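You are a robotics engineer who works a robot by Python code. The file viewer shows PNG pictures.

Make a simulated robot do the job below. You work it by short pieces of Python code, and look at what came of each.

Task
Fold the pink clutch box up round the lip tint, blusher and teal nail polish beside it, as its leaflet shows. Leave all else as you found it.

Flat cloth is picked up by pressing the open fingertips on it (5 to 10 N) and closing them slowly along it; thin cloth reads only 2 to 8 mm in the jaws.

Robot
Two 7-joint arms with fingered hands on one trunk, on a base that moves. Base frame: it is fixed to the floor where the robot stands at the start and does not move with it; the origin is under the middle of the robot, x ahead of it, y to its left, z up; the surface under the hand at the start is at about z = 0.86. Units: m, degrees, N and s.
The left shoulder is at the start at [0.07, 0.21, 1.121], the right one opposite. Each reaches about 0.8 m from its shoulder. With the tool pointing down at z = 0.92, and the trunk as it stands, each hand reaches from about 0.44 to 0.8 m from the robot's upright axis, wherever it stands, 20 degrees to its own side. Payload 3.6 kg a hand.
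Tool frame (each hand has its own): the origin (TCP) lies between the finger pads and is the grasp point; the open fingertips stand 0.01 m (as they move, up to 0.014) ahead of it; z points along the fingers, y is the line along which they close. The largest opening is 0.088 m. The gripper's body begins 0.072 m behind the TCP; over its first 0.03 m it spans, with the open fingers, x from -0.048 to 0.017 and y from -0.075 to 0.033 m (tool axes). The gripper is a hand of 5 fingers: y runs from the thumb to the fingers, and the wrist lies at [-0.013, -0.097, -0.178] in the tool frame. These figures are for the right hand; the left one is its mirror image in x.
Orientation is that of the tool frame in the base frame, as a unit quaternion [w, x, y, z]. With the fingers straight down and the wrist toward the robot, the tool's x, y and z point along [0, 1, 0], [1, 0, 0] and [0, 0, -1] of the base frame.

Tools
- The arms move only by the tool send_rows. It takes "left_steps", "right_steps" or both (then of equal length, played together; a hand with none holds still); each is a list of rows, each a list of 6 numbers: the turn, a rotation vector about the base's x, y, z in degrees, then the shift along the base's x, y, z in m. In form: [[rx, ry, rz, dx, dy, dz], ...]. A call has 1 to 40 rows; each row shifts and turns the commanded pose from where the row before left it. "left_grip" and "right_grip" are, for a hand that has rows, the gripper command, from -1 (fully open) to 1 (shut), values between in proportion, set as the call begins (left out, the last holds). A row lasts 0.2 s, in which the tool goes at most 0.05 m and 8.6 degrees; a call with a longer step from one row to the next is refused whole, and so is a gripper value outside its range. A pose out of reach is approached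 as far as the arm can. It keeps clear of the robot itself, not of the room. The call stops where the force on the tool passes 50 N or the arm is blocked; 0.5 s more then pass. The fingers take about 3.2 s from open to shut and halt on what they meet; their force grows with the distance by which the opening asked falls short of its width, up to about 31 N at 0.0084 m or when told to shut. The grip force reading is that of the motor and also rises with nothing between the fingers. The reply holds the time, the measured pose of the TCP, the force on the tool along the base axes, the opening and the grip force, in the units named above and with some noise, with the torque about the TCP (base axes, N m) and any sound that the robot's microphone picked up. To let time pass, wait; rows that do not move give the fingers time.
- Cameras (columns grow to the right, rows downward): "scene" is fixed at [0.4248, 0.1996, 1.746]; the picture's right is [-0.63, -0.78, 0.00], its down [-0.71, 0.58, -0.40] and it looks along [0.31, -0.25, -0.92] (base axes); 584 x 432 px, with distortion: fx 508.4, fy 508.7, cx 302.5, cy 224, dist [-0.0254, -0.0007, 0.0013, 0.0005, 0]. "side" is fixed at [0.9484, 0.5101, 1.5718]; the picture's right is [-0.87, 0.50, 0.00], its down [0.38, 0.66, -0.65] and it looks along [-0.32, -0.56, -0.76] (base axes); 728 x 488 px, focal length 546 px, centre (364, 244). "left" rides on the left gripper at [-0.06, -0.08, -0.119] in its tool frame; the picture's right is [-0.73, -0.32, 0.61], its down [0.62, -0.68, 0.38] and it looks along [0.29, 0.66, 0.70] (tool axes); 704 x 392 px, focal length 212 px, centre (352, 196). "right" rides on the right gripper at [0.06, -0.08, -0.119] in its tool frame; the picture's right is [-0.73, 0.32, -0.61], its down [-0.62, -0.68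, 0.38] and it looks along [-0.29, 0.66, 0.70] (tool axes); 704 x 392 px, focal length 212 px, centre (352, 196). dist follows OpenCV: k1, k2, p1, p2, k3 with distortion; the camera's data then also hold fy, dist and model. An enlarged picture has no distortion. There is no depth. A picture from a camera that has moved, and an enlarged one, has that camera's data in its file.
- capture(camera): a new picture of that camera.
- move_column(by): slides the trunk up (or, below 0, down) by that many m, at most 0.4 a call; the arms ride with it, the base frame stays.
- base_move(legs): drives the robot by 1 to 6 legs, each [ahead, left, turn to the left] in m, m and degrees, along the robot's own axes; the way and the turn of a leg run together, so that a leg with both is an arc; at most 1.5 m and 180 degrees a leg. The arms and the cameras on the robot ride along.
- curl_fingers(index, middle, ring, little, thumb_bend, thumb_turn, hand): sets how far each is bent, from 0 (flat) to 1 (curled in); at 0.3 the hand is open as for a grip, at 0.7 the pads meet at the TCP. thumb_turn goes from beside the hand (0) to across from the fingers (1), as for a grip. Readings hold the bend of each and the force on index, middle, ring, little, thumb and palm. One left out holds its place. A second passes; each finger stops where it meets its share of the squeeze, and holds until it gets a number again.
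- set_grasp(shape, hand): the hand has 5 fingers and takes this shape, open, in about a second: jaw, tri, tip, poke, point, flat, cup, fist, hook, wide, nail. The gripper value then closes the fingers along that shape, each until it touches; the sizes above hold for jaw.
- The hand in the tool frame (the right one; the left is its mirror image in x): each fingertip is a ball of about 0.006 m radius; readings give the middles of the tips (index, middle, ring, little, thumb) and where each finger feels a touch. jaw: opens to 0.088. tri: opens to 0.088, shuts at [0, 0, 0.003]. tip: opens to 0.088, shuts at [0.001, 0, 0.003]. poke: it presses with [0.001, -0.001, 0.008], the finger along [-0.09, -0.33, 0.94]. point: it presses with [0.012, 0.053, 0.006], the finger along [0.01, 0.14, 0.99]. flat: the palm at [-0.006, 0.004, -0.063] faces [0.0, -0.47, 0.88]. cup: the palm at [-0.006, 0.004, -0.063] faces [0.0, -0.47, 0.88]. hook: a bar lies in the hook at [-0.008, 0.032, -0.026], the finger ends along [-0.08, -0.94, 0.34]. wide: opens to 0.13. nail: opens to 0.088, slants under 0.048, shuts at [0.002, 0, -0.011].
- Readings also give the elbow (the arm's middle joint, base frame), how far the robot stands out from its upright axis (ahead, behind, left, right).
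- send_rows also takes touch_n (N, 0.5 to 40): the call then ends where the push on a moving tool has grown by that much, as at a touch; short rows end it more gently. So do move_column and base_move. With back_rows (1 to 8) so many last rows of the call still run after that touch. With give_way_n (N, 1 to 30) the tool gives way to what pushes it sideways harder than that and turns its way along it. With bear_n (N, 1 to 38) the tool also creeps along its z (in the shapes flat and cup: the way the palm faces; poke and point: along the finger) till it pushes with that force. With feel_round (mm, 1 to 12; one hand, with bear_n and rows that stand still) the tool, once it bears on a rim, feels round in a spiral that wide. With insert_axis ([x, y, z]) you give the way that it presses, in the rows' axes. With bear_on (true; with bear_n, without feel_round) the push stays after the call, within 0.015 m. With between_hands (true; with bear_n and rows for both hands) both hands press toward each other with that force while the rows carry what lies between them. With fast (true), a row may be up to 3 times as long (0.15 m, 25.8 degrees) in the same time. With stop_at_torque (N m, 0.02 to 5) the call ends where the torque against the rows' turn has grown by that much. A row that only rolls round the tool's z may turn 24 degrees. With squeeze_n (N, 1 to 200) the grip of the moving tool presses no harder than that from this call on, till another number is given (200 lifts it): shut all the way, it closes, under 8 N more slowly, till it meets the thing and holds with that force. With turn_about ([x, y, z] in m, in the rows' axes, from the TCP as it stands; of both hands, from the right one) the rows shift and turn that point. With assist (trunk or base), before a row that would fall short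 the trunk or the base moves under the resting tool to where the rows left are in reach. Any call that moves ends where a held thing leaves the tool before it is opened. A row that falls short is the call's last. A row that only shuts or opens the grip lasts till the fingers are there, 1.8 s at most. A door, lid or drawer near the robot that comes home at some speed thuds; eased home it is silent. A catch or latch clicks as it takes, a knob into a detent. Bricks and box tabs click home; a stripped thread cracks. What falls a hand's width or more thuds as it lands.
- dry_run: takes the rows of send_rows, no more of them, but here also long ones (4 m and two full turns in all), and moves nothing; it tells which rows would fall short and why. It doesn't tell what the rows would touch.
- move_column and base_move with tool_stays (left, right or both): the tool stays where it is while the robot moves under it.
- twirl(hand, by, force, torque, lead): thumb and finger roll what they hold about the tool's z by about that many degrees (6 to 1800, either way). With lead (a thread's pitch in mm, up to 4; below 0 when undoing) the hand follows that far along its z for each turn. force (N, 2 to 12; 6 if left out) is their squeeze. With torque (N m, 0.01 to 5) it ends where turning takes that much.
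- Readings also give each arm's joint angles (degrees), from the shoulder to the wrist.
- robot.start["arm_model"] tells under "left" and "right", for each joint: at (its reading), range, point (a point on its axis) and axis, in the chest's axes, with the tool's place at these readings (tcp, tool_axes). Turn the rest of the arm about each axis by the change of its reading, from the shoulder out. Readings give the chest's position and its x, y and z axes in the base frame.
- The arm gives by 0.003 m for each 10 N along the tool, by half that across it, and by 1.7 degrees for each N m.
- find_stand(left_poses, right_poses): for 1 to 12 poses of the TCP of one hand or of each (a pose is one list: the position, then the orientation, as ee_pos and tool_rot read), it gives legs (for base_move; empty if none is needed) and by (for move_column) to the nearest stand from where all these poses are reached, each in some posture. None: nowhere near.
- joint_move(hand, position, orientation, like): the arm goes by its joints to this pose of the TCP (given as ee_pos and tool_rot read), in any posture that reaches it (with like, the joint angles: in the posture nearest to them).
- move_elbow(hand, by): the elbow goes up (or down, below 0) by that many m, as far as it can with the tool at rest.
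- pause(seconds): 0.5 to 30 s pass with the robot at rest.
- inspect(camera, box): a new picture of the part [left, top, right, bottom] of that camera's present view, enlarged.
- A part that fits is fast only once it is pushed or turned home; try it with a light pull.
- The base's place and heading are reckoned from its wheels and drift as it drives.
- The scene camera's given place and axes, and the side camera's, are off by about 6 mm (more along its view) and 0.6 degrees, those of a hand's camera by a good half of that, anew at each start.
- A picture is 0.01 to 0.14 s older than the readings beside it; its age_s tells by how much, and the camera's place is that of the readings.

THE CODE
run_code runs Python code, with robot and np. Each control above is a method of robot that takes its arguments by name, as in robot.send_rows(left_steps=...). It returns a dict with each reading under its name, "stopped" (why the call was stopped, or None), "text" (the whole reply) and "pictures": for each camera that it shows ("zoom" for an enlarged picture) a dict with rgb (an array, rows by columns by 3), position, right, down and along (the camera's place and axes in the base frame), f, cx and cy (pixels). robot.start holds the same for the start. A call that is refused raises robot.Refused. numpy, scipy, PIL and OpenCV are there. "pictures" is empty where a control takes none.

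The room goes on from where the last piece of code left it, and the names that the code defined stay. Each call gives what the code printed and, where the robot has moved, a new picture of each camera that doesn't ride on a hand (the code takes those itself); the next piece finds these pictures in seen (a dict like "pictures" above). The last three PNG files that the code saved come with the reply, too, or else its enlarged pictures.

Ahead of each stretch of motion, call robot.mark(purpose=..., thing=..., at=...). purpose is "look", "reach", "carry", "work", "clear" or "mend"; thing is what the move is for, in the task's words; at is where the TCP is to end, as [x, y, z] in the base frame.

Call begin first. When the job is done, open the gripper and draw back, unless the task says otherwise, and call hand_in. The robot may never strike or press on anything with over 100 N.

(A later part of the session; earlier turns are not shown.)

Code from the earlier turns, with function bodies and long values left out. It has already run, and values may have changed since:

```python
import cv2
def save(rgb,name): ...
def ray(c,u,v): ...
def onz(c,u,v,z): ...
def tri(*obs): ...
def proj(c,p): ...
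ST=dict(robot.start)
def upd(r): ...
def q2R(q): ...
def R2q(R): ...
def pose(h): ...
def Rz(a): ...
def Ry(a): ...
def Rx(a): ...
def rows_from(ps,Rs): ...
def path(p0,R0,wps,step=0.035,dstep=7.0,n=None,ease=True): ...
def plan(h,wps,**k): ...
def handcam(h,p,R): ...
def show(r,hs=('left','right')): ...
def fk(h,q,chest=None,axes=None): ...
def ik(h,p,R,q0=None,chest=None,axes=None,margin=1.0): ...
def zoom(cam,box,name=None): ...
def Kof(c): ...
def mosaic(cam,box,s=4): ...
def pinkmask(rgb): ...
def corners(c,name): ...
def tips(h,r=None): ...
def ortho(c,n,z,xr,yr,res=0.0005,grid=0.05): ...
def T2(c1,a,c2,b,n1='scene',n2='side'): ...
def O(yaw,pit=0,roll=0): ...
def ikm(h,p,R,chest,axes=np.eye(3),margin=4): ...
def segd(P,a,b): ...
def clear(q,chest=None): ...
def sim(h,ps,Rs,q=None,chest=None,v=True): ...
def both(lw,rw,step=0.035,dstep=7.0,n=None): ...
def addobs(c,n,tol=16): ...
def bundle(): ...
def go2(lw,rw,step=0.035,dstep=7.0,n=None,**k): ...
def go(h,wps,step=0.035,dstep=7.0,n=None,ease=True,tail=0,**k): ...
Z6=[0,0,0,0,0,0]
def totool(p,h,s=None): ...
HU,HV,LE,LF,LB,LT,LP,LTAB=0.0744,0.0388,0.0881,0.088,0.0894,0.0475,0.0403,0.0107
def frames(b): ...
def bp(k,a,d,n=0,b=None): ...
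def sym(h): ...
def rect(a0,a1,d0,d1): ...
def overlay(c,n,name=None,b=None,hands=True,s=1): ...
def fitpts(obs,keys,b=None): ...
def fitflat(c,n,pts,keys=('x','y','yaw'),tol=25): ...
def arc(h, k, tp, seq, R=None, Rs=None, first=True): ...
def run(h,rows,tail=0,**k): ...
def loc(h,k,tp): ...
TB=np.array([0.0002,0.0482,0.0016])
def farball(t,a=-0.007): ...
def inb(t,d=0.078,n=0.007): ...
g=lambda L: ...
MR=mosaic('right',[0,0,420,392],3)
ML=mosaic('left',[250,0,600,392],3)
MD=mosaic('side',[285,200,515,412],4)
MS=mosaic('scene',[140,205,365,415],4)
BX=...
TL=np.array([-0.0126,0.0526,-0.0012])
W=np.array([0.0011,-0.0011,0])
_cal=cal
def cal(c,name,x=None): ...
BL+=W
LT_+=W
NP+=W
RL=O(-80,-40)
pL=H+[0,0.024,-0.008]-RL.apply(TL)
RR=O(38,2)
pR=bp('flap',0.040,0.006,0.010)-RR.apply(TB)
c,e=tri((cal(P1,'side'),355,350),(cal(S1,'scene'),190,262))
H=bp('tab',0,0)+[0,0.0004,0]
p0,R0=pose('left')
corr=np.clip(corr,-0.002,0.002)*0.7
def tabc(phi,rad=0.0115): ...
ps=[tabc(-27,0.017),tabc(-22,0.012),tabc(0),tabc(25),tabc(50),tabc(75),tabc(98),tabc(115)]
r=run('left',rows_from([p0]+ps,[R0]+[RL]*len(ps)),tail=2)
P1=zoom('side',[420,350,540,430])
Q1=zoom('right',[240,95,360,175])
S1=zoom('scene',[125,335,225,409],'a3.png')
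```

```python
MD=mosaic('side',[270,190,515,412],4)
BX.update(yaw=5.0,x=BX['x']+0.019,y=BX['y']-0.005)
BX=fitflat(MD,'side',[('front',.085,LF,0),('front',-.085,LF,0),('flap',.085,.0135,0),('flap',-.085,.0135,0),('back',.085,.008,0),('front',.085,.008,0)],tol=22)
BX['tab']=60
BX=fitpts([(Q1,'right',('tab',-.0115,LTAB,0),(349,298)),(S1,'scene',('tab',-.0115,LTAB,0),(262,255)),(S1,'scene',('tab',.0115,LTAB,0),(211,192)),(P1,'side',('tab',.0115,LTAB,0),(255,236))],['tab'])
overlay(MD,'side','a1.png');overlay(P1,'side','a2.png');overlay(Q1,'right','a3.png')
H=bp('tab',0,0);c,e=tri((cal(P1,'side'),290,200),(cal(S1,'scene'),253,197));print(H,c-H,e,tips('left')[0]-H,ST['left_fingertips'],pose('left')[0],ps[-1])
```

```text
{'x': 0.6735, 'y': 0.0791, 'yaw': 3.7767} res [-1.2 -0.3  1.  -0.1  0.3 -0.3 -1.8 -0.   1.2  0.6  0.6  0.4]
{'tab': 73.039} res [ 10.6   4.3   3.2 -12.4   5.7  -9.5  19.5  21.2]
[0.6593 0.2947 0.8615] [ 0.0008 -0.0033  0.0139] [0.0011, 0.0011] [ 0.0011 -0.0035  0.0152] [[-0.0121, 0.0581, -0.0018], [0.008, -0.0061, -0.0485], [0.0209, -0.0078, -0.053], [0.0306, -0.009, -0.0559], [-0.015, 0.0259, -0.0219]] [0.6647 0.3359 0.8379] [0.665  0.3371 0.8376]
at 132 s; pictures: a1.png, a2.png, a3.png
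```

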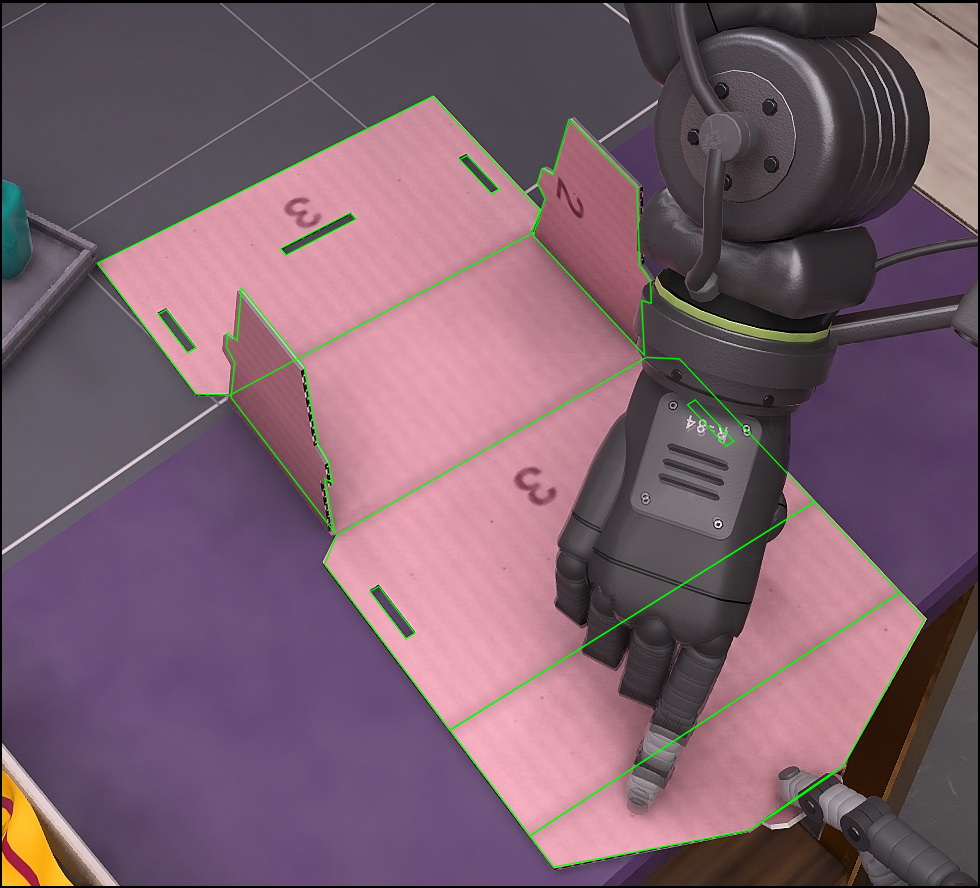

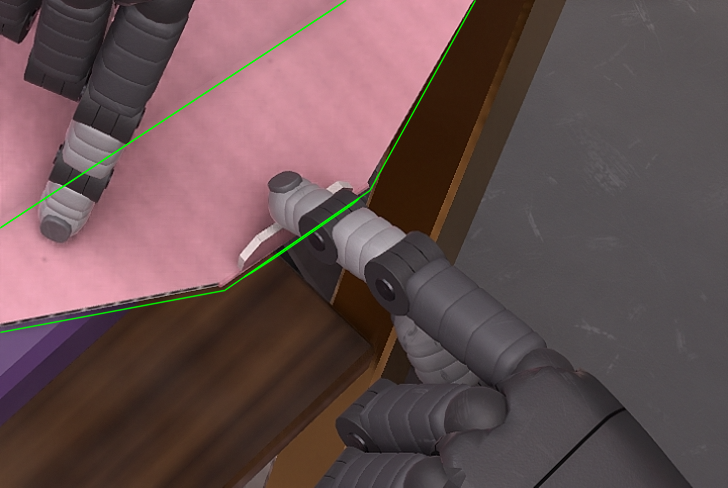

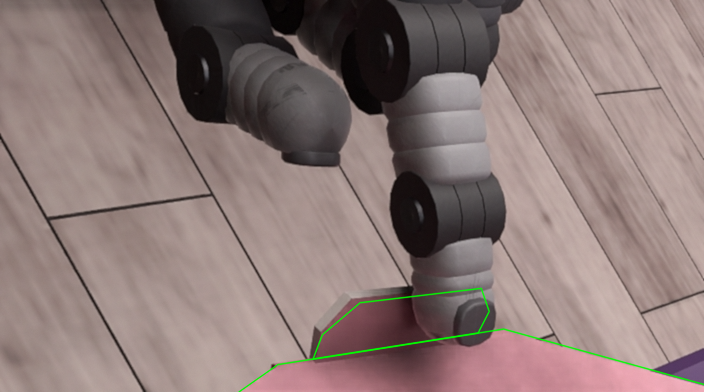

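```python
P2=zoom('side',[445,370,505,410],'a1.png');S2=zoom('scene',[145,350,195,388],'a2.png');Q2=zoom('left',[300,170,440,290],'a3.png')
o,A,D,N=frames(BX)['flap']
def fl(p): return np.array([(p-H)@A,(p-H)@D,(p-H)@N])
p,e=tri((cal(Q1,'right'),349,298),(cal(S1,'scene'),262,255),(cal(P1,'side'),338,181));print(fl(p),e)
p,e=tri((cal(S1,'scene'),211,192),(cal(P1,'side'),253,235));print(fl(p),e)
p,e=tri((cal(Q1,'right'),272,366),(cal(S1,'scene'),308,266),(cal(P1,'side'),370,186));print(fl(p),e)
p,e=tri((cal(S1,'scene'),218,155),(cal(P1,'side'),221,286));print(fl(p),e)
```

```text
[-0.0134  0.0021  0.0127] [0.0014, 0.0036, 0.0047]
[0.0116 0.0015 0.0141] [0.0046, 0.0046]
[-0.0226 -0.0006  0.0001] [0.0004, 0.0003, 0.0001]
[ 0.0211 -0.0011 -0.0013] [0.0004, 0.0004]
at 134 s; pictures: a1.png, a2.png, a3.png
```

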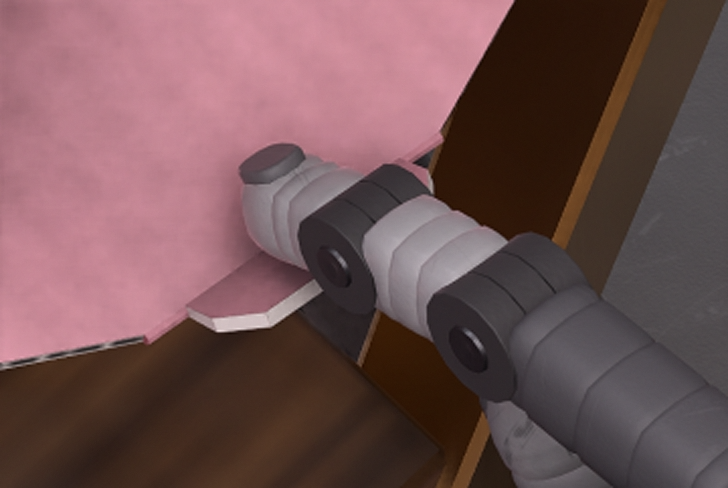

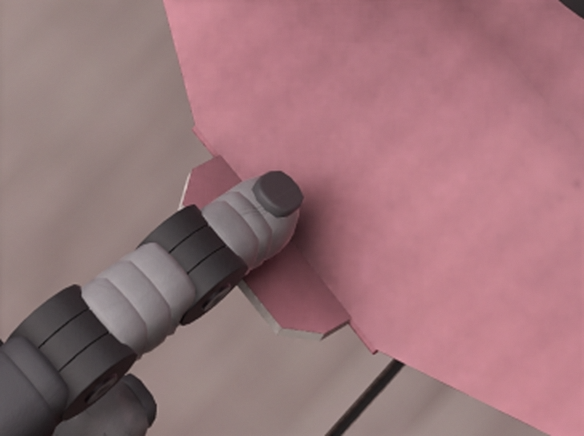

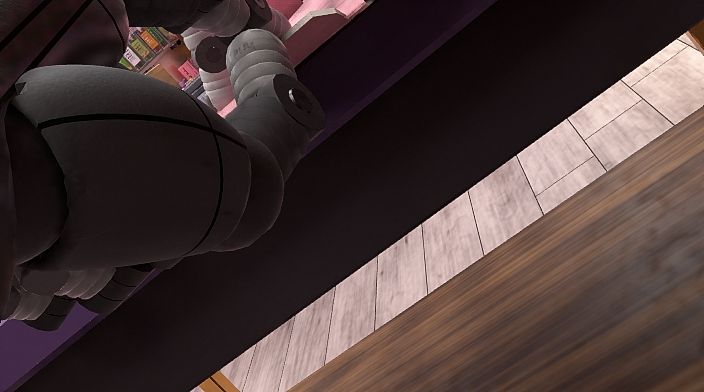

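```python
robot.mark(purpose='mend',thing='lid tongue of the pink clutch box',at=[0.665,0.358,0.83])
p0,R0=pose('left');RL=O(-84,-38)
ps=[H+d-RL.apply(TL)-corr for d in ([0,0.004,0.018],[0,0.018,0.014],[0,0.023,0.002])]
r=run('left',rows_from([p0]+ps,[R0]+[RL]*3))
p0,R0=pose('right');ax=Rz(38).apply([0,1,0]);tb=list(map(float,R0.apply(TB)))
rows=[list(map(float,np.r_[ax*-1.2,0,0,0]))]*2+[Z6]+[[0,0,-1.5,0,0,0]]*3+[Z6]*2
r=upd(robot.send_rows(right_steps=rows,turn_about=tb,bear_n=14,bear_on=True));show(r)
MD=mosaic('side',[270,190,515,412],4)
BX.update(yaw=0.0,x=0.660,y=0.083,tab=52)
FL3=[('front',.085,LF,0),('front',-.085,LF,0),('flap',.085,.0135,0),('flap',-.085,.0135,0),('back',.085,.008,0),('front',.085,.008,0)]
BX=fitflat(MD,'side',FL3,tol=26);overlay(MD,'side','a1.png')
P2=zoom('side',[440,370,530,430]);overlay(P2,'side','a2.png');S2=zoom('scene',[125,350,205,409]);overlay(S2,'scene','a3.png');
```

```text
t 135.7 stopped None
left pos [0.6668, 0.3622, 0.83] rot [0.324, 0.945, 0.049, 0.016] F [-0.1, 0.8, -0.7] w 0.0 gf 0.1 ff [0.0, 0.1, 0.1, 0.0, 0.0, 0.0]
   j [36.6, 37.7, -49.8, 57.6, 135.7, -69.0, -105.4] elbow [0.3905, 0.5786, 1.0262]
   touch None meanF R None L None
t 138.1 stopped None
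left pos [0.6667, 0.3612, 0.8306] rot [0.324, 0.945, 0.05, 0.016] F [0.1, 0.3, -0.3] w 0.0 gf 0.1 ff [0.0, 0.0, 0.0, 0.0, 0.0, 0.0]
   j [36.6, 37.7, -49.9, 57.6, 135.7, -69.0, -105.4] elbow [0.3919, 0.5759, 1.0246]
right pos [0.661, 0.2379, 0.8682] rot [-0.001, 0.472, 0.882, -0.001] F [4.6, -1.9, 16.0] w 0.0781 gf 0.0 ff [1.4, 0.0, 0.1, 0.0, 13.9, 0.0]
   j [85.9, 16.4, -117.0, 95.2, 42.2, -43.3, 73.2] elbow [0.5186, -0.0783, 1.1865]
{'x': 0.6578, 'y': 0.0802, 'yaw': -0.2755} res [-6.6 -9.6  7.4  8.7 -0.1  4. ]
at 140 s; pictures: scene, side, a1.png, a2.png, a3.png
```

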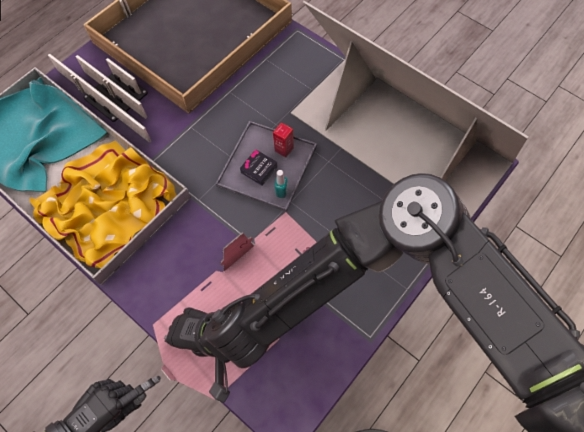

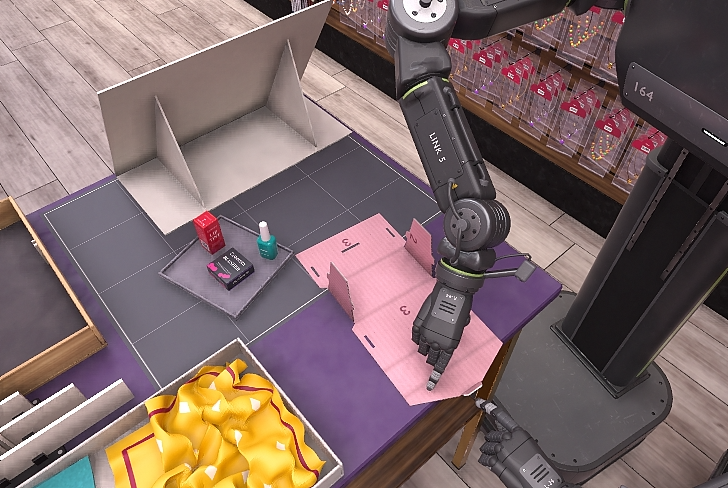

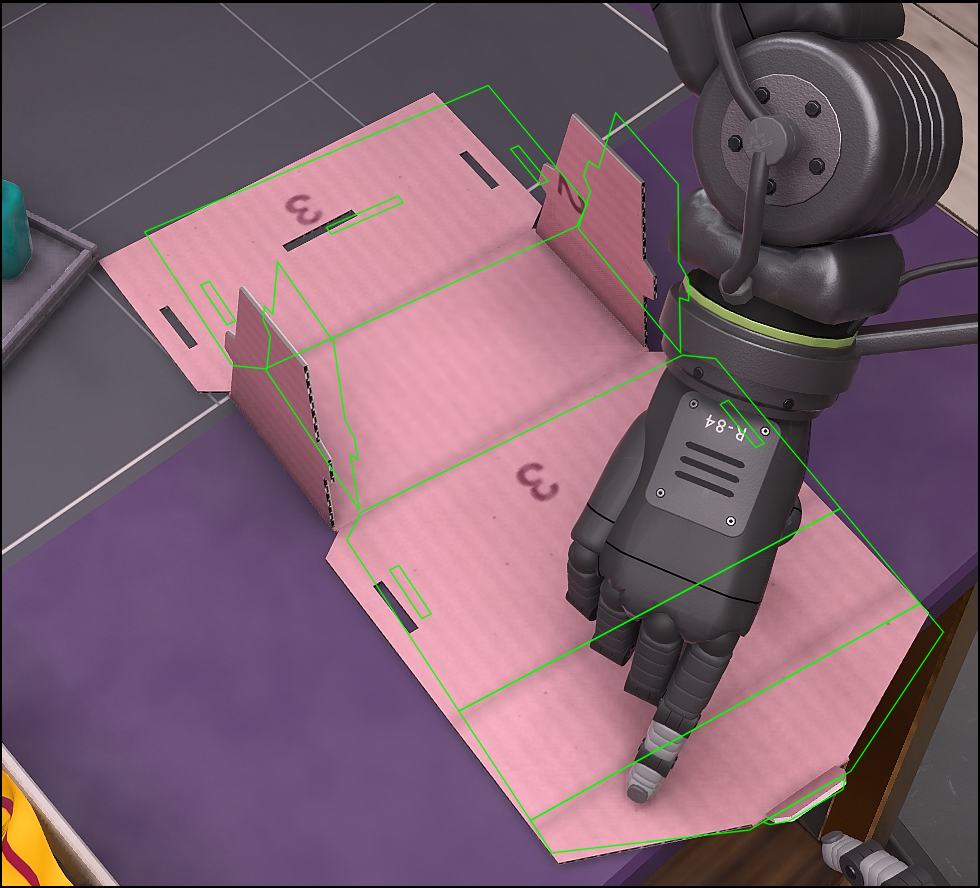

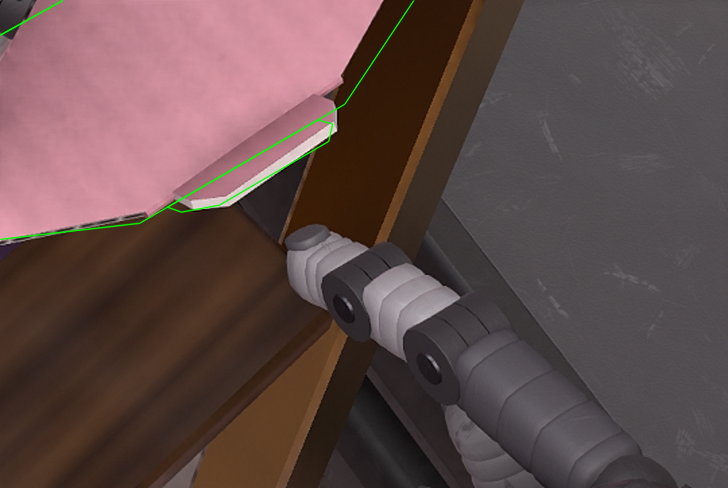

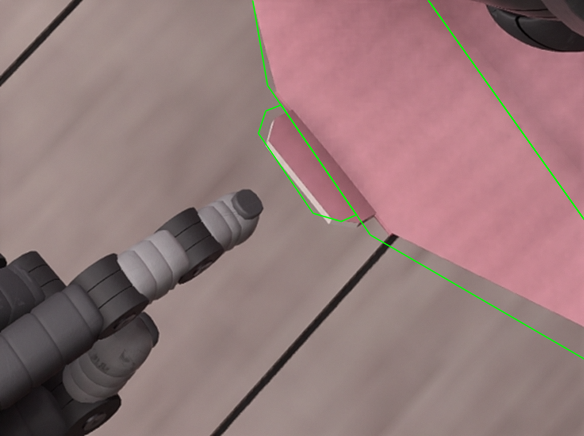

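```python
rows=[list(map(float,np.r_[ax*1.1+[0,0,2.0],0,0,0]))]+[Z6]*3
r=upd(robot.send_rows(right_steps=rows,turn_about=tb,bear_n=15,bear_on=True));show(r)
MD=mosaic('side',[270,190,515,412],4)
BX.update(yaw=3.8,x=0.6735,y=0.0775)
BX=fitflat(MD,'side',FL3,tol=15)
P2=zoom('side',[440,370,530,430]);overlay(P2,'side','a2.png');S2=zoom('scene',[125,350,205,409]);overlay(S2,'scene','a3.png');
H=bp('tab',0,0);print(tips('left')[0]-H,ST['left_fingertips'])
```

```text
t 143.3 stopped None
left pos [0.6659, 0.3629, 0.8299] rot [0.324, 0.945, 0.05, 0.016] F [0.0, 0.1, 0.2] w 0.0 gf 0.0 ff [0.0, 0.0, 0.1, 0.0, 0.1, 0.1]
   j [36.5, 37.8, -49.8, 57.7, 135.7, -68.9, -105.4] elbow [0.3878, 0.5772, 1.0248]
right pos [0.6622, 0.2368, 0.8681] rot [-0.003, 0.457, 0.889, -0.007] F [3.0, -2.0, 15.3] w 0.0796 gf 0.0 ff [3.8, 0.0, 0.0, 0.0, 11.0, 0.0]
   j [86.6, 16.2, -117.8, 94.3, 44.7, -41.2, 70.0] elbow [0.5199, -0.0736, 1.1887]
{'x': 0.6708, 'y': 0.0787, 'yaw': 3.9182} res [-0.1 -1.  -2.  -1.  -0.1 -0.6 -1.1  1.6  1.7  0.8  1.3  0.2]
[0.0034 0.0254 0.0007] [[-0.0111, 0.0533, 0.0005], [0.008, -0.0061, -0.0485], [0.0209, -0.0078, -0.053], [0.0306, -0.009, -0.0559], [-0.015, 0.0259, -0.0219]]
at 145 s; pictures: scene, side, a2.png, a3.png
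```

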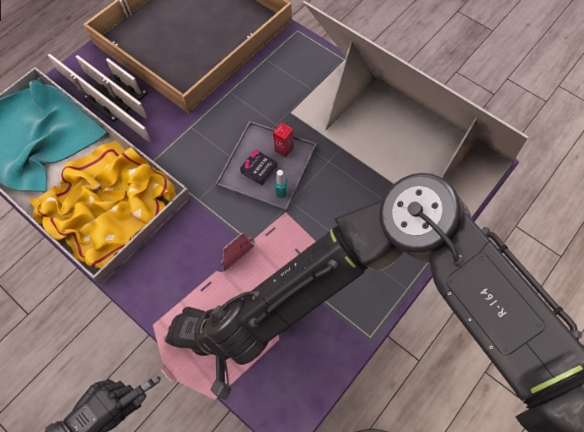

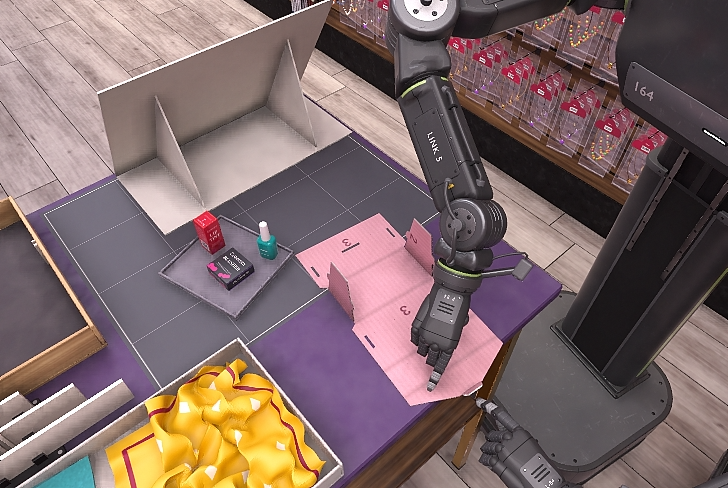

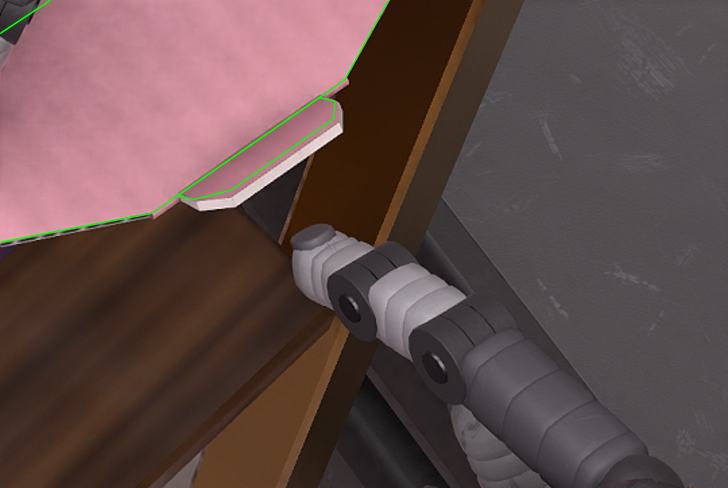

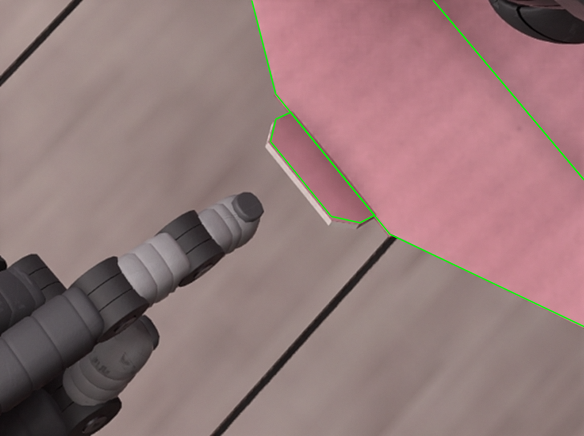

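```python
c,e=tri((cal(P2,'side'),322,266),(cal(S2,'scene'),239,217));print(c-H,e)
p0,R0=pose('left');TL=np.array([-0.0116,0.0533,0.0003]);corr=c-(p0+R0.apply(TL));print('corr',corr)
corr=np.clip(corr,-0.002,0.002)*0.7
o,A,D,N=frames(BX)['flap']
def tabp(phi,rad,pit):
    R=O(-86,pit);return H+rad*(np.cos(np.radians(phi))*D+np.sin(np.radians(phi))*N)-R.apply(TL)-corr,R
def seqrun(h,L,**k):
    p0,R0=pose(h);return run(h,rows_from([p0]+[l[0] for l in L],[R0]+[l[1] for l in L]),**k)
robot.mark(purpose='work',thing='lid tongue of the pink clutch box',at=list(map(float,tabp(132,.0115,-3)[0])))
r=seqrun('left',[tabp(5,.016,-34),tabp(15,.0118,-29),tabp(38,.011,-24),tabp(60,.0108,-19),tabp(80,.0108,-13)],tail=2);print(tips('left')[0]+corr-H,ST['left_fingertips'][0],ST['right_finger forces'])
P2=zoom('side',[440,365,530,425]);overlay(P2,'side','a1.png',dict(BX,tab=120));S2=zoom('scene',[125,345,205,404]);overlay(S2,'scene','a2.png',dict(BX,tab=120));Q1=zoom('right',[230,90,350,170]);overlay(Q1,'right','a3.png',dict(BX,tab=120));
```

```text
[0.0031 0.0235 0.0009] [0.0004, 0.0004]
corr [ 0.0002 -0.002   0.    ]
t 146.9 stopped None
left pos [0.6661, 0.352, 0.8607] rot [0.112, 0.993, 0.034, 0.005] F [0.0, 1.6, -1.1] w 0.0807 gf 0.0 ff [1.8, 0.1, 0.0, 0.1, 0.1, 0.0]
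   j [50.0, 45.3, -65.8, 79.2, 113.1, -56.9, -75.1] elbow [0.4089, 0.6065, 1.0811]
   touch [[-0.0086, 0.056, 0.005], None, None, None, None] meanF R [1.64, -2.08, 14.46] L [-0.21, 1.3, -0.87]
[0.003  0.006  0.0097] [-0.0107, 0.0509, 0.0009] [4.0, 0.0, 0.0, 0.0, 11.4, 0.0]
at 148 s; pictures: scene, side, a1.png, a2.png, a3.png
```

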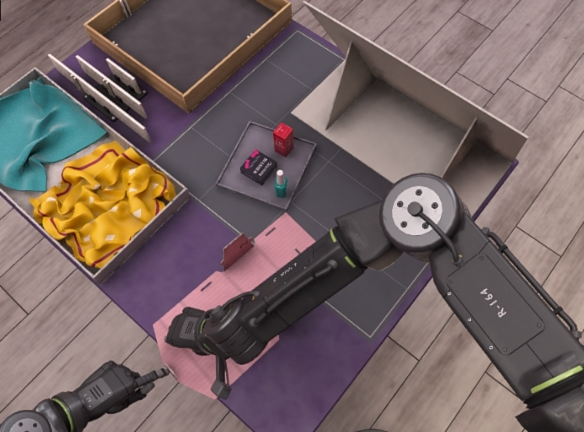

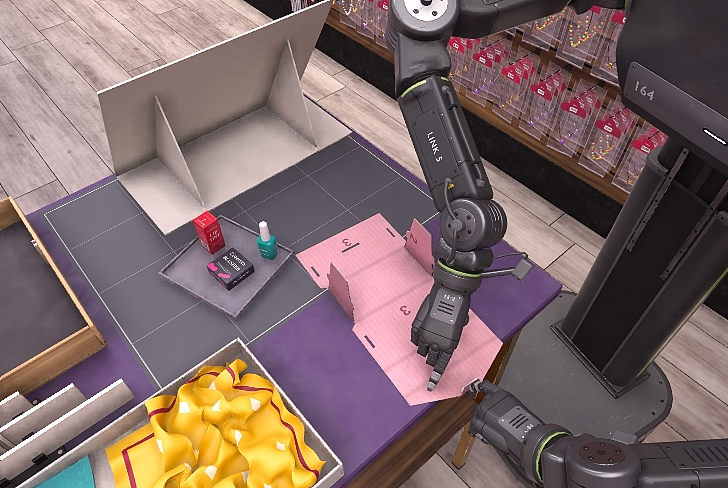

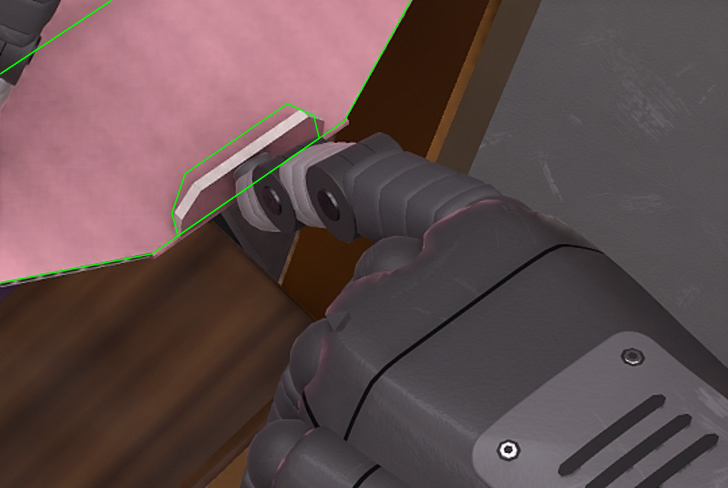

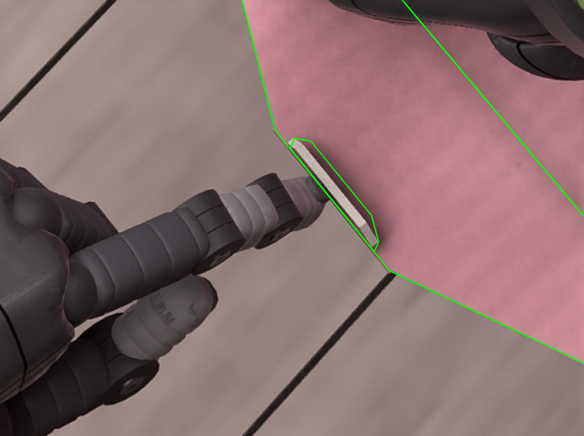

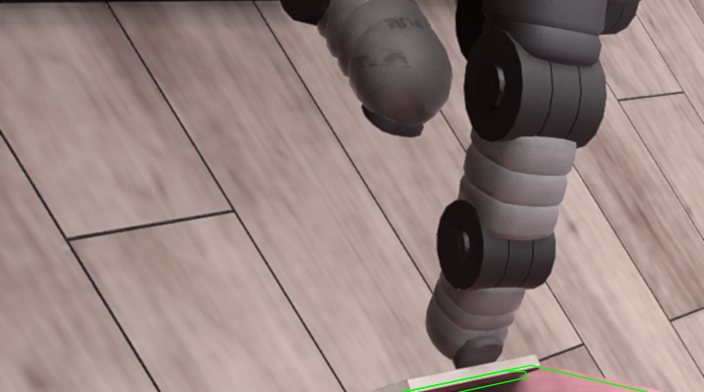

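```python
r=seqrun('left',[tabp(92,.0115,-10),tabp(108,.0115,-7),tabp(120,.0112,-5)],tail=2);print(tips('left')[0]+corr-H,ST['left_fingertips'][0],ST['right_finger forces'])
P2=zoom('side',[440,365,530,425]);overlay(P2,'side','a1.png',dict(BX,tab=155));S2=zoom('scene',[125,345,205,404]);overlay(S2,'scene','a2.png',dict(BX,tab=155));Q1=zoom('right',[250,130,370,200]);overlay(Q1,'right','a3.png',dict(BX,tab=155));
```

```text
t 151.0 stopped None
left pos [0.6632, 0.3425, 0.8681] rot [0.047, 0.998, 0.034, 0.003] F [0.3, 0.7, 1.7] w 0.0807 gf 0.1 ff [1.4, 0.1, 0.1, 0.0, 0.1, 0.0]
   j [54.7, 45.0, -70.4, 84.0, 103.8, -56.7, -63.5] elbow [0.4169, 0.6028, 1.0922]
   touch [[-0.0109, 0.0536, 0.0048], None, None, None, None] meanF R [2.15, -1.67, 15.89] L [0.45, 0.88, 0.68]
[ 0.0007 -0.0058  0.0113] [-0.0102, 0.0524, 0.0002] [4.5, 0.1, 0.0, 0.0, 10.9, 0.0]
at 152 s; pictures: scene, side, a1.png, a2.png, a3.png
```

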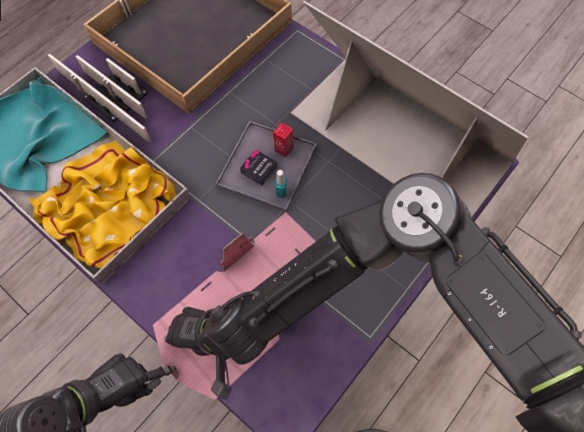

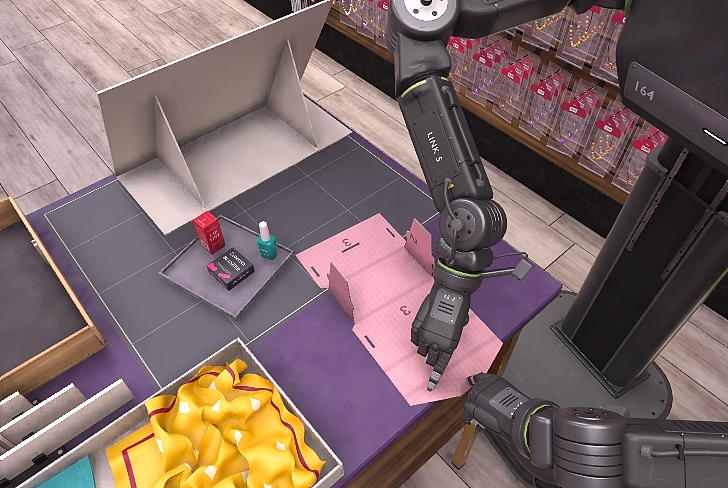

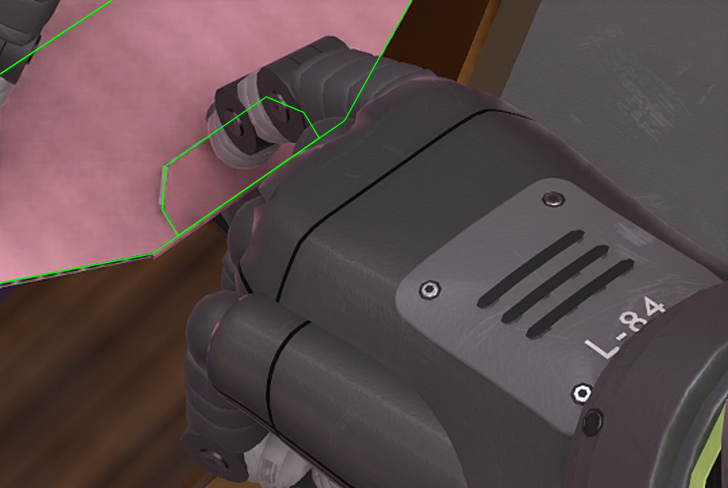

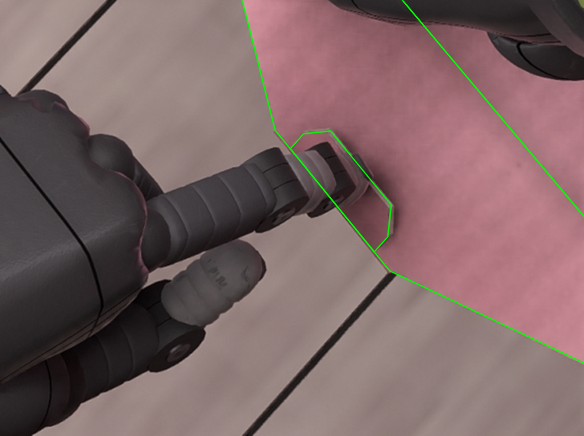

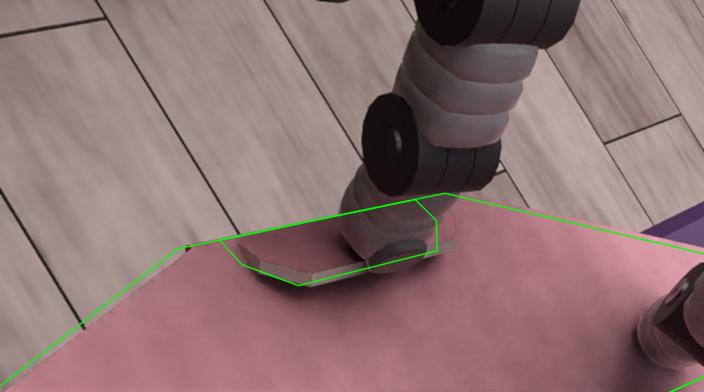

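```python
r=run('left',[[0,0,0,0,-0.0004,-0.0018],[0,0,0,0,-0.0003,-0.0014]],tail=2);print(tips('left')[0]+corr-H,ST['right_finger forces'])
Q0=zoom('right',[250,130,370,200]);overlay(Q0,'right','a1.png',dict(BX,tab=175))
r=seqrun('left',[tabp(110,.012,-5),tabp(70,.014,-4),tabp(55,.022,-3),tabp(70,.034,-2)],tail=1)
S2=zoom('scene',[135,345,205,397]);overlay(S2,'scene','a2.png',dict(BX,tab=90));Q1=zoom('right',[250,120,370,190]);overlay(Q1,'right','a3.png',dict(BX,tab=90));
```

```text
t 155.7 stopped None
left pos [0.6627, 0.3403, 0.8636] rot [0.044, 0.998, 0.034, -0.001] F [-0.2, -0.5, 1.5] w 0.0807 gf 0.1 ff [1.9, 0.0, 0.0, 0.0, 0.1, 0.0]
   j [54.5, 44.5, -70.5, 83.4, 103.9, -56.8, -63.7] elbow [0.4205, 0.6047, 1.0918]
   touch [[-0.0106, 0.0526, 0.005], None, None, None, None] meanF R [2.53, -1.32, 15.37] L [-0.12, 0.01, 2.31]
[ 0.0002 -0.0074  0.0054] [4.1, 0.1, 0.0, 0.0, 11.3, 0.0]
t 157.7 stopped None
left pos [0.6606, 0.3631, 0.8921] rot [0.02, 0.999, 0.035, 0.0] F [0.2, 0.2, 0.2] w 0.0002 gf 0.0 ff [0.1, 0.0, 0.0, 0.0, 0.0, 0.0]
   j [58.9, 48.6, -72.0, 87.7, 103.6, -59.6, -60.1] elbow [0.4198, 0.6226, 1.1098]
   touch None meanF R None L None
at 158 s; pictures: scene, side, a1.png, a2.png, a3.png
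```

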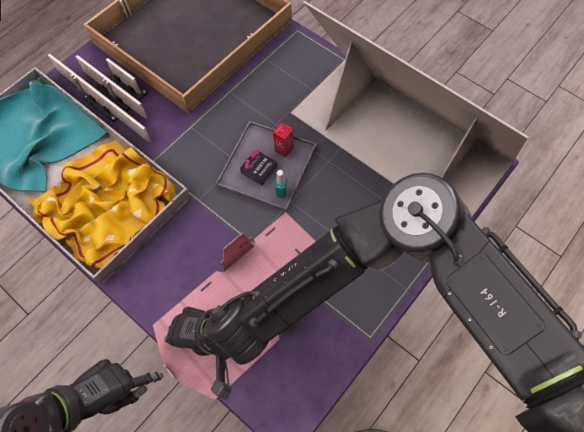

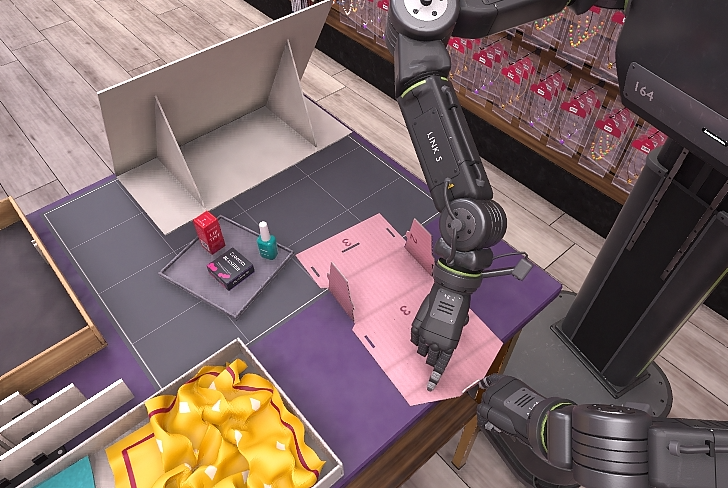

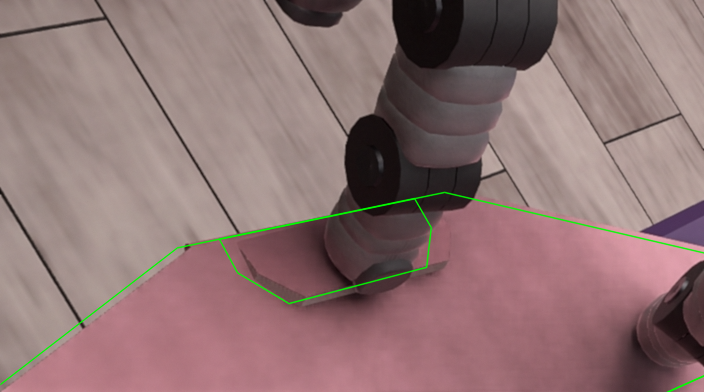

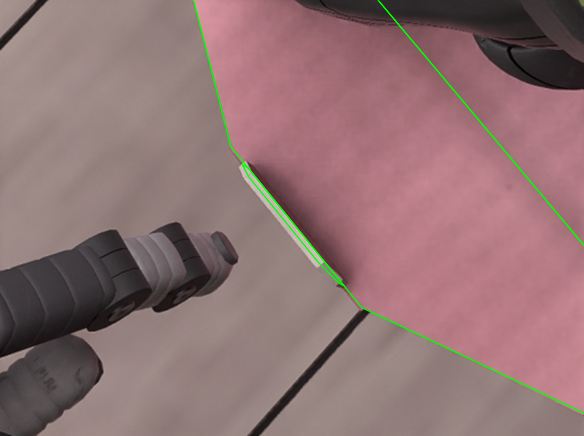

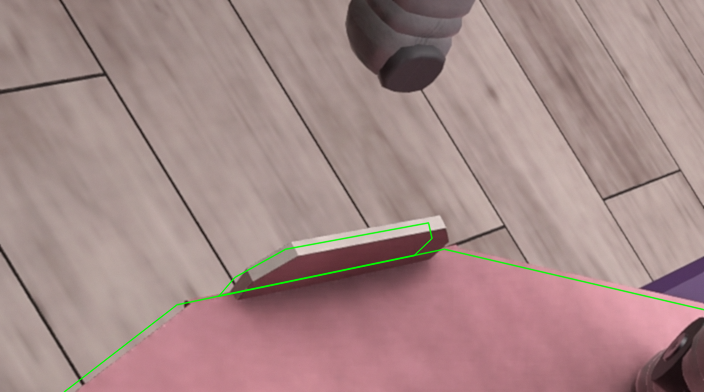

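```python
BX['tab']=90
pN=np.array([NP[:,0].mean(),NP[:,1].mean(),0.929]);RN=O(52)
robot.mark(purpose='reach',thing='teal nail polish',at=list(map(float,pN)))
p0,R0=pose('right')
wps=[(p0+[0.003,-0.005,0.05],R0),([0.70,0.15,0.985],O(40)),([0.77,0.0,0.99],O(48)),(pN+[0,0,0.05],RN)]
sim('right',*path(p0,R0,wps))
r=go('right',wps,step=0.036)
r=upd(robot.set_grasp(shape='tri',hand='right'));show(r,('right',));print(r['right_fingertips'],'clear',clear(r['right_joint angles']))
Q1=zoom('right',[260,160,460,340]);im=Q1['rgb'].copy()
for uv in proj(cal(Q1,'right'),np.r_[NP,BL]): cv2.circle(im,tuple(map(int,uv)),3,(0,255,0),-1)
save(im,'a1.png')
P1=zoom('side',[170,190,330,300]);im=P1['rgb'].copy()
for uv in proj(cal(P1,'side'),np.r_[NP,BL,LT_,tips('right')]): cv2.circle(im,tuple(map(int,uv)),3,(0,255,0),-1)
save(im,'a2.png')
```

```text
right maxerr 0.0 clear 0.128 q [ 87.  41. -97.  56. 120. -53. -48.] elbow [ 0.467 -0.193  1.203]
t 162.7 stopped None
right pos [0.8021, -0.0634, 0.973] rot [0.0, 0.325, 0.946, 0.002] F [-0.2, 0.2, 0.6] w 0.0877 gf 0.0 ff [0.0, 0.0, 0.0, 0.0, 0.0, 0.0]
   j [87.2, 42.0, -99.1, 58.0, 121.5, -51.4, -48.4] elbow [0.4648, -0.1982, 1.2042]
t 163.6 stopped None
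right pos [0.8023, -0.0636, 0.9728] rot [-0.001, 0.325, 0.946, 0.001] F [0.0, 0.3, -0.3] w 0.0844 gf 0.0 ff [0.1, 0.0, 0.0, 0.0, 0.0, 0.1]
   j [87.2, 41.9, -99.1, 57.9, 121.5, -51.5, -48.4] elbow [0.4635, -0.1956, 1.203]
[[0.0073, 0.0467, 0.0027], [-0.0083, 0.0442, 0.0036], [-0.0203, -0.0061, -0.0464], [-0.0312, -0.0057, -0.0516], [-0.0003, -0.0498, 0.0007]] clear 0.12355958296933559
at 164 s; pictures: scene, side, a1.png, a2.png
```

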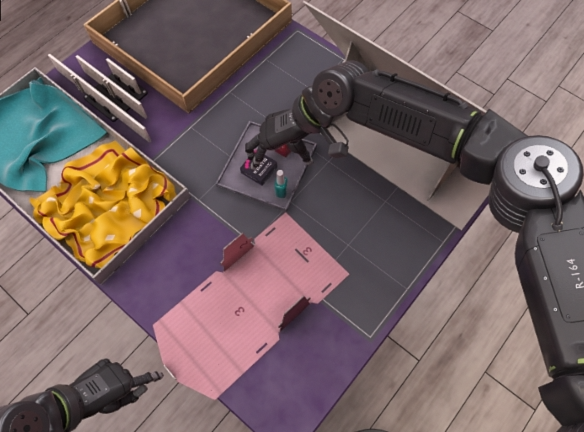

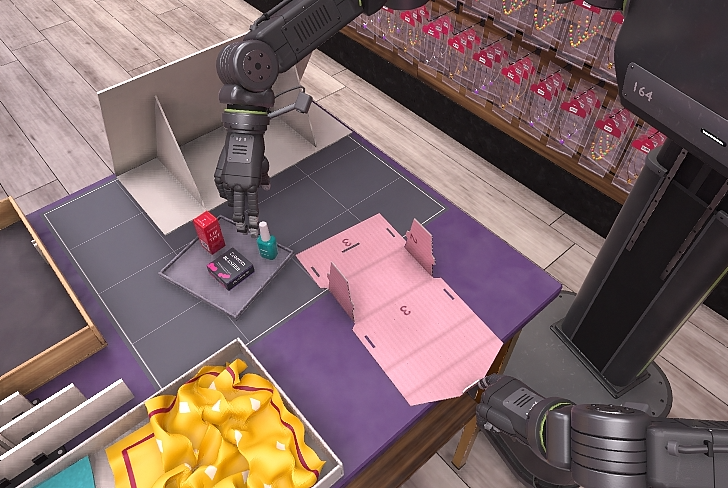

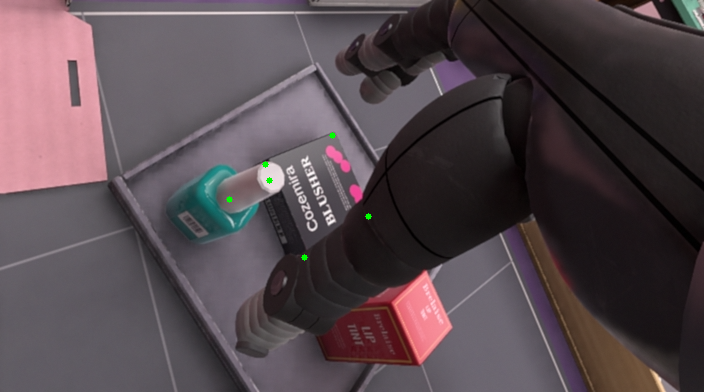

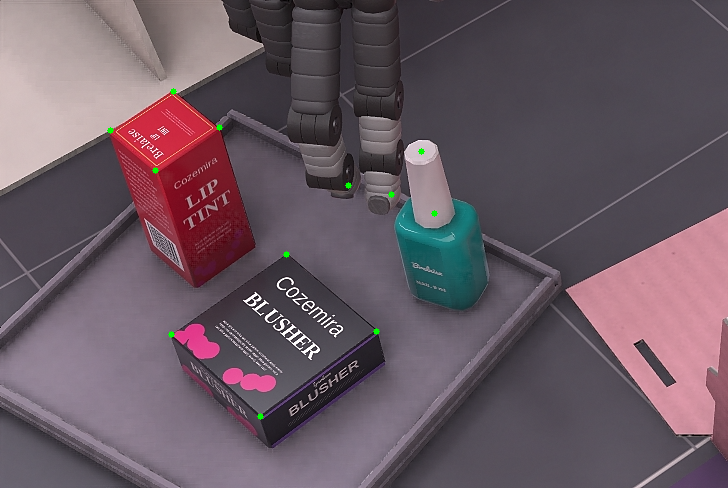

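```python
G=lambda w: float(1-2*w/0.088)
r=go('right',[(pN+[0,0.0003,-0.001],RN)],n=5,right_grip=G(0.036))
r=run('right',[Z6],right_grip=1,squeeze_n=7);print(r['right_fingertips'])
Q1=zoom('right',[260,160,460,340],'a1.png');P1=zoom('side',[190,170,350,280],'a2.png')
```

```text
t 165.2 stopped None
right pos [0.8022, -0.0631, 0.9267] rot [-0.001, 0.325, 0.946, 0.002] F [-0.1, 0.2, 0.5] w 0.036 gf 0.2 ff [0.0, 0.0, 0.0, 0.0, 0.0, 0.0]
   j [82.2, 39.8, -99.6, 54.3, 123.8, -47.8, -53.0] elbow [0.4701, -0.188, 1.1805]
t 167.5 stopped None
right pos [0.8021, -0.0632, 0.9268] rot [-0.001, 0.325, 0.946, 0.002] F [-1.1, -0.4, -0.4] w 0.0069 gf 5.1 ff [3.7, 1.3, 0.1, 0.0, 3.6, 0.0]
   j [82.2, 39.8, -99.6, 54.3, 123.8, -47.8, -53.0] elbow [0.4701, -0.188, 1.1805]
   touch [[0.0062, 0.0066, 0.0042], [-0.0029, 0.0019, 0.0024], None, None, [0.0015, -0.0061, 0.0025]] meanF R [0.01, 0.08, 0.17] L [0.03, 0.14, -0.1]
[[0.0082, 0.0102, 0.0034], [-0.0083, 0.0025, 0.0016], [-0.0207, -0.0059, -0.0503], [-0.0306, -0.0069, -0.0551], [0.0001, -0.0096, 0.0016]]
at 167 s; pictures: scene, side, a1.png, a2.png
```

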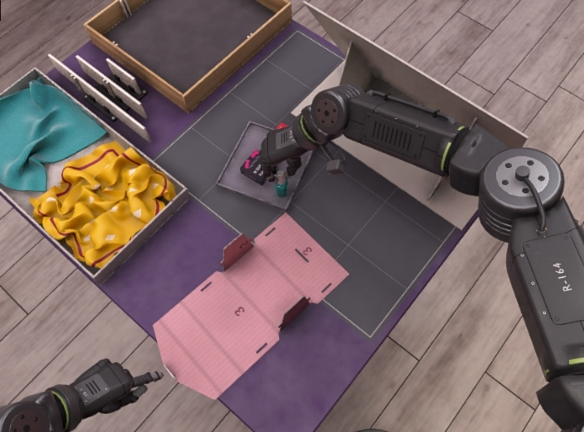

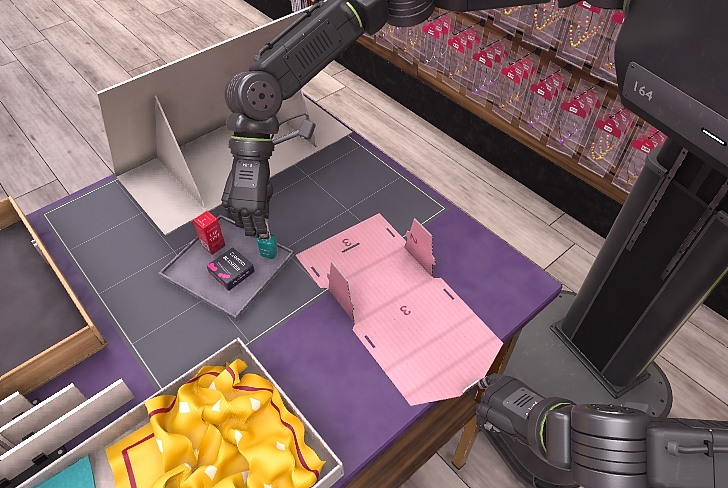

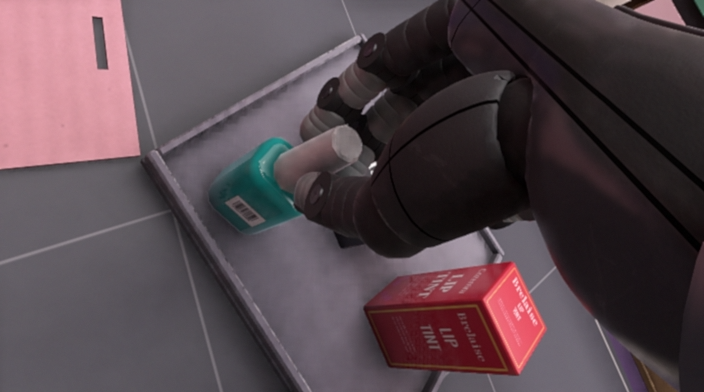

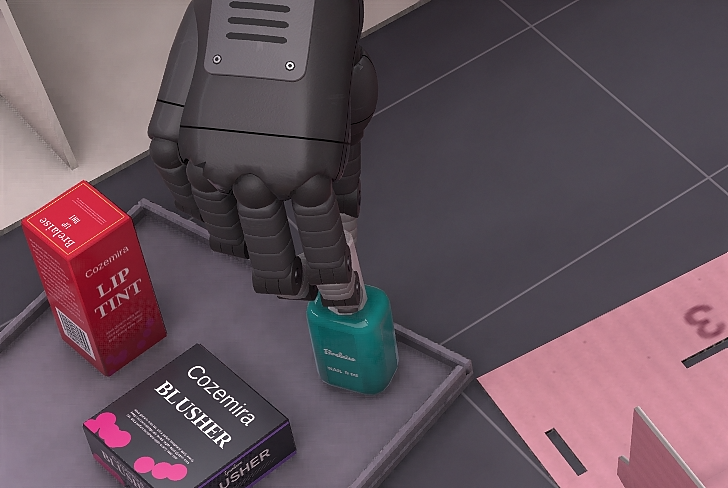

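```python
RP=O(BX['yaw']+88);pP=bp('base',-0.049,0.001);pP[2]=0.9268-0.003
robot.mark(purpose='carry',thing='teal nail polish',at=list(map(float,pP)))
p0,R0=pose('right')
wps=[(p0+[-0.002,0,0.022],R0),([0.74,-0.05,0.957],O(60)),([0.655,-0.005,0.95],O(80)),(pP+[0.006,-0.035,0.016],RP),(pP+[0,0,0.005],RP)]
sim('right',*path(p0,R0,wps))
r=go('right',wps,step=0.024,dstep=6,tail=1);print(pP,'clear',clear(r['right_joint angles']))
Q1=zoom('right',[200,130,460,380]);overlay(Q1,'right','a1.png');P1=zoom('side',[330,180,470,290]);overlay(P1,'side','a2.png');
```

```text
right maxerr 0.0 clear 0.106 q [  85.   48. -104.   99.  115.  -47.  -56.] elbow [ 0.445 -0.222  1.194]
t 171.1 stopped None
right pos [0.6199, 0.0799, 0.9309] rot [0.002, -0.014, 1.0, -0.001] F [0.5, 0.4, -0.4] w 0.0026 gf 7.0 ff [5.9, 1.2, 0.0, 0.0, 6.4, 0.1]
   j [85.4, 48.2, -103.8, 100.5, 113.7, -47.1, -53.8] elbow [0.4429, -0.2217, 1.1951]
[0.6218 0.0763 0.9238] clear 0.1440248515574541
at 171 s; pictures: scene, side, a1.png, a2.png
```

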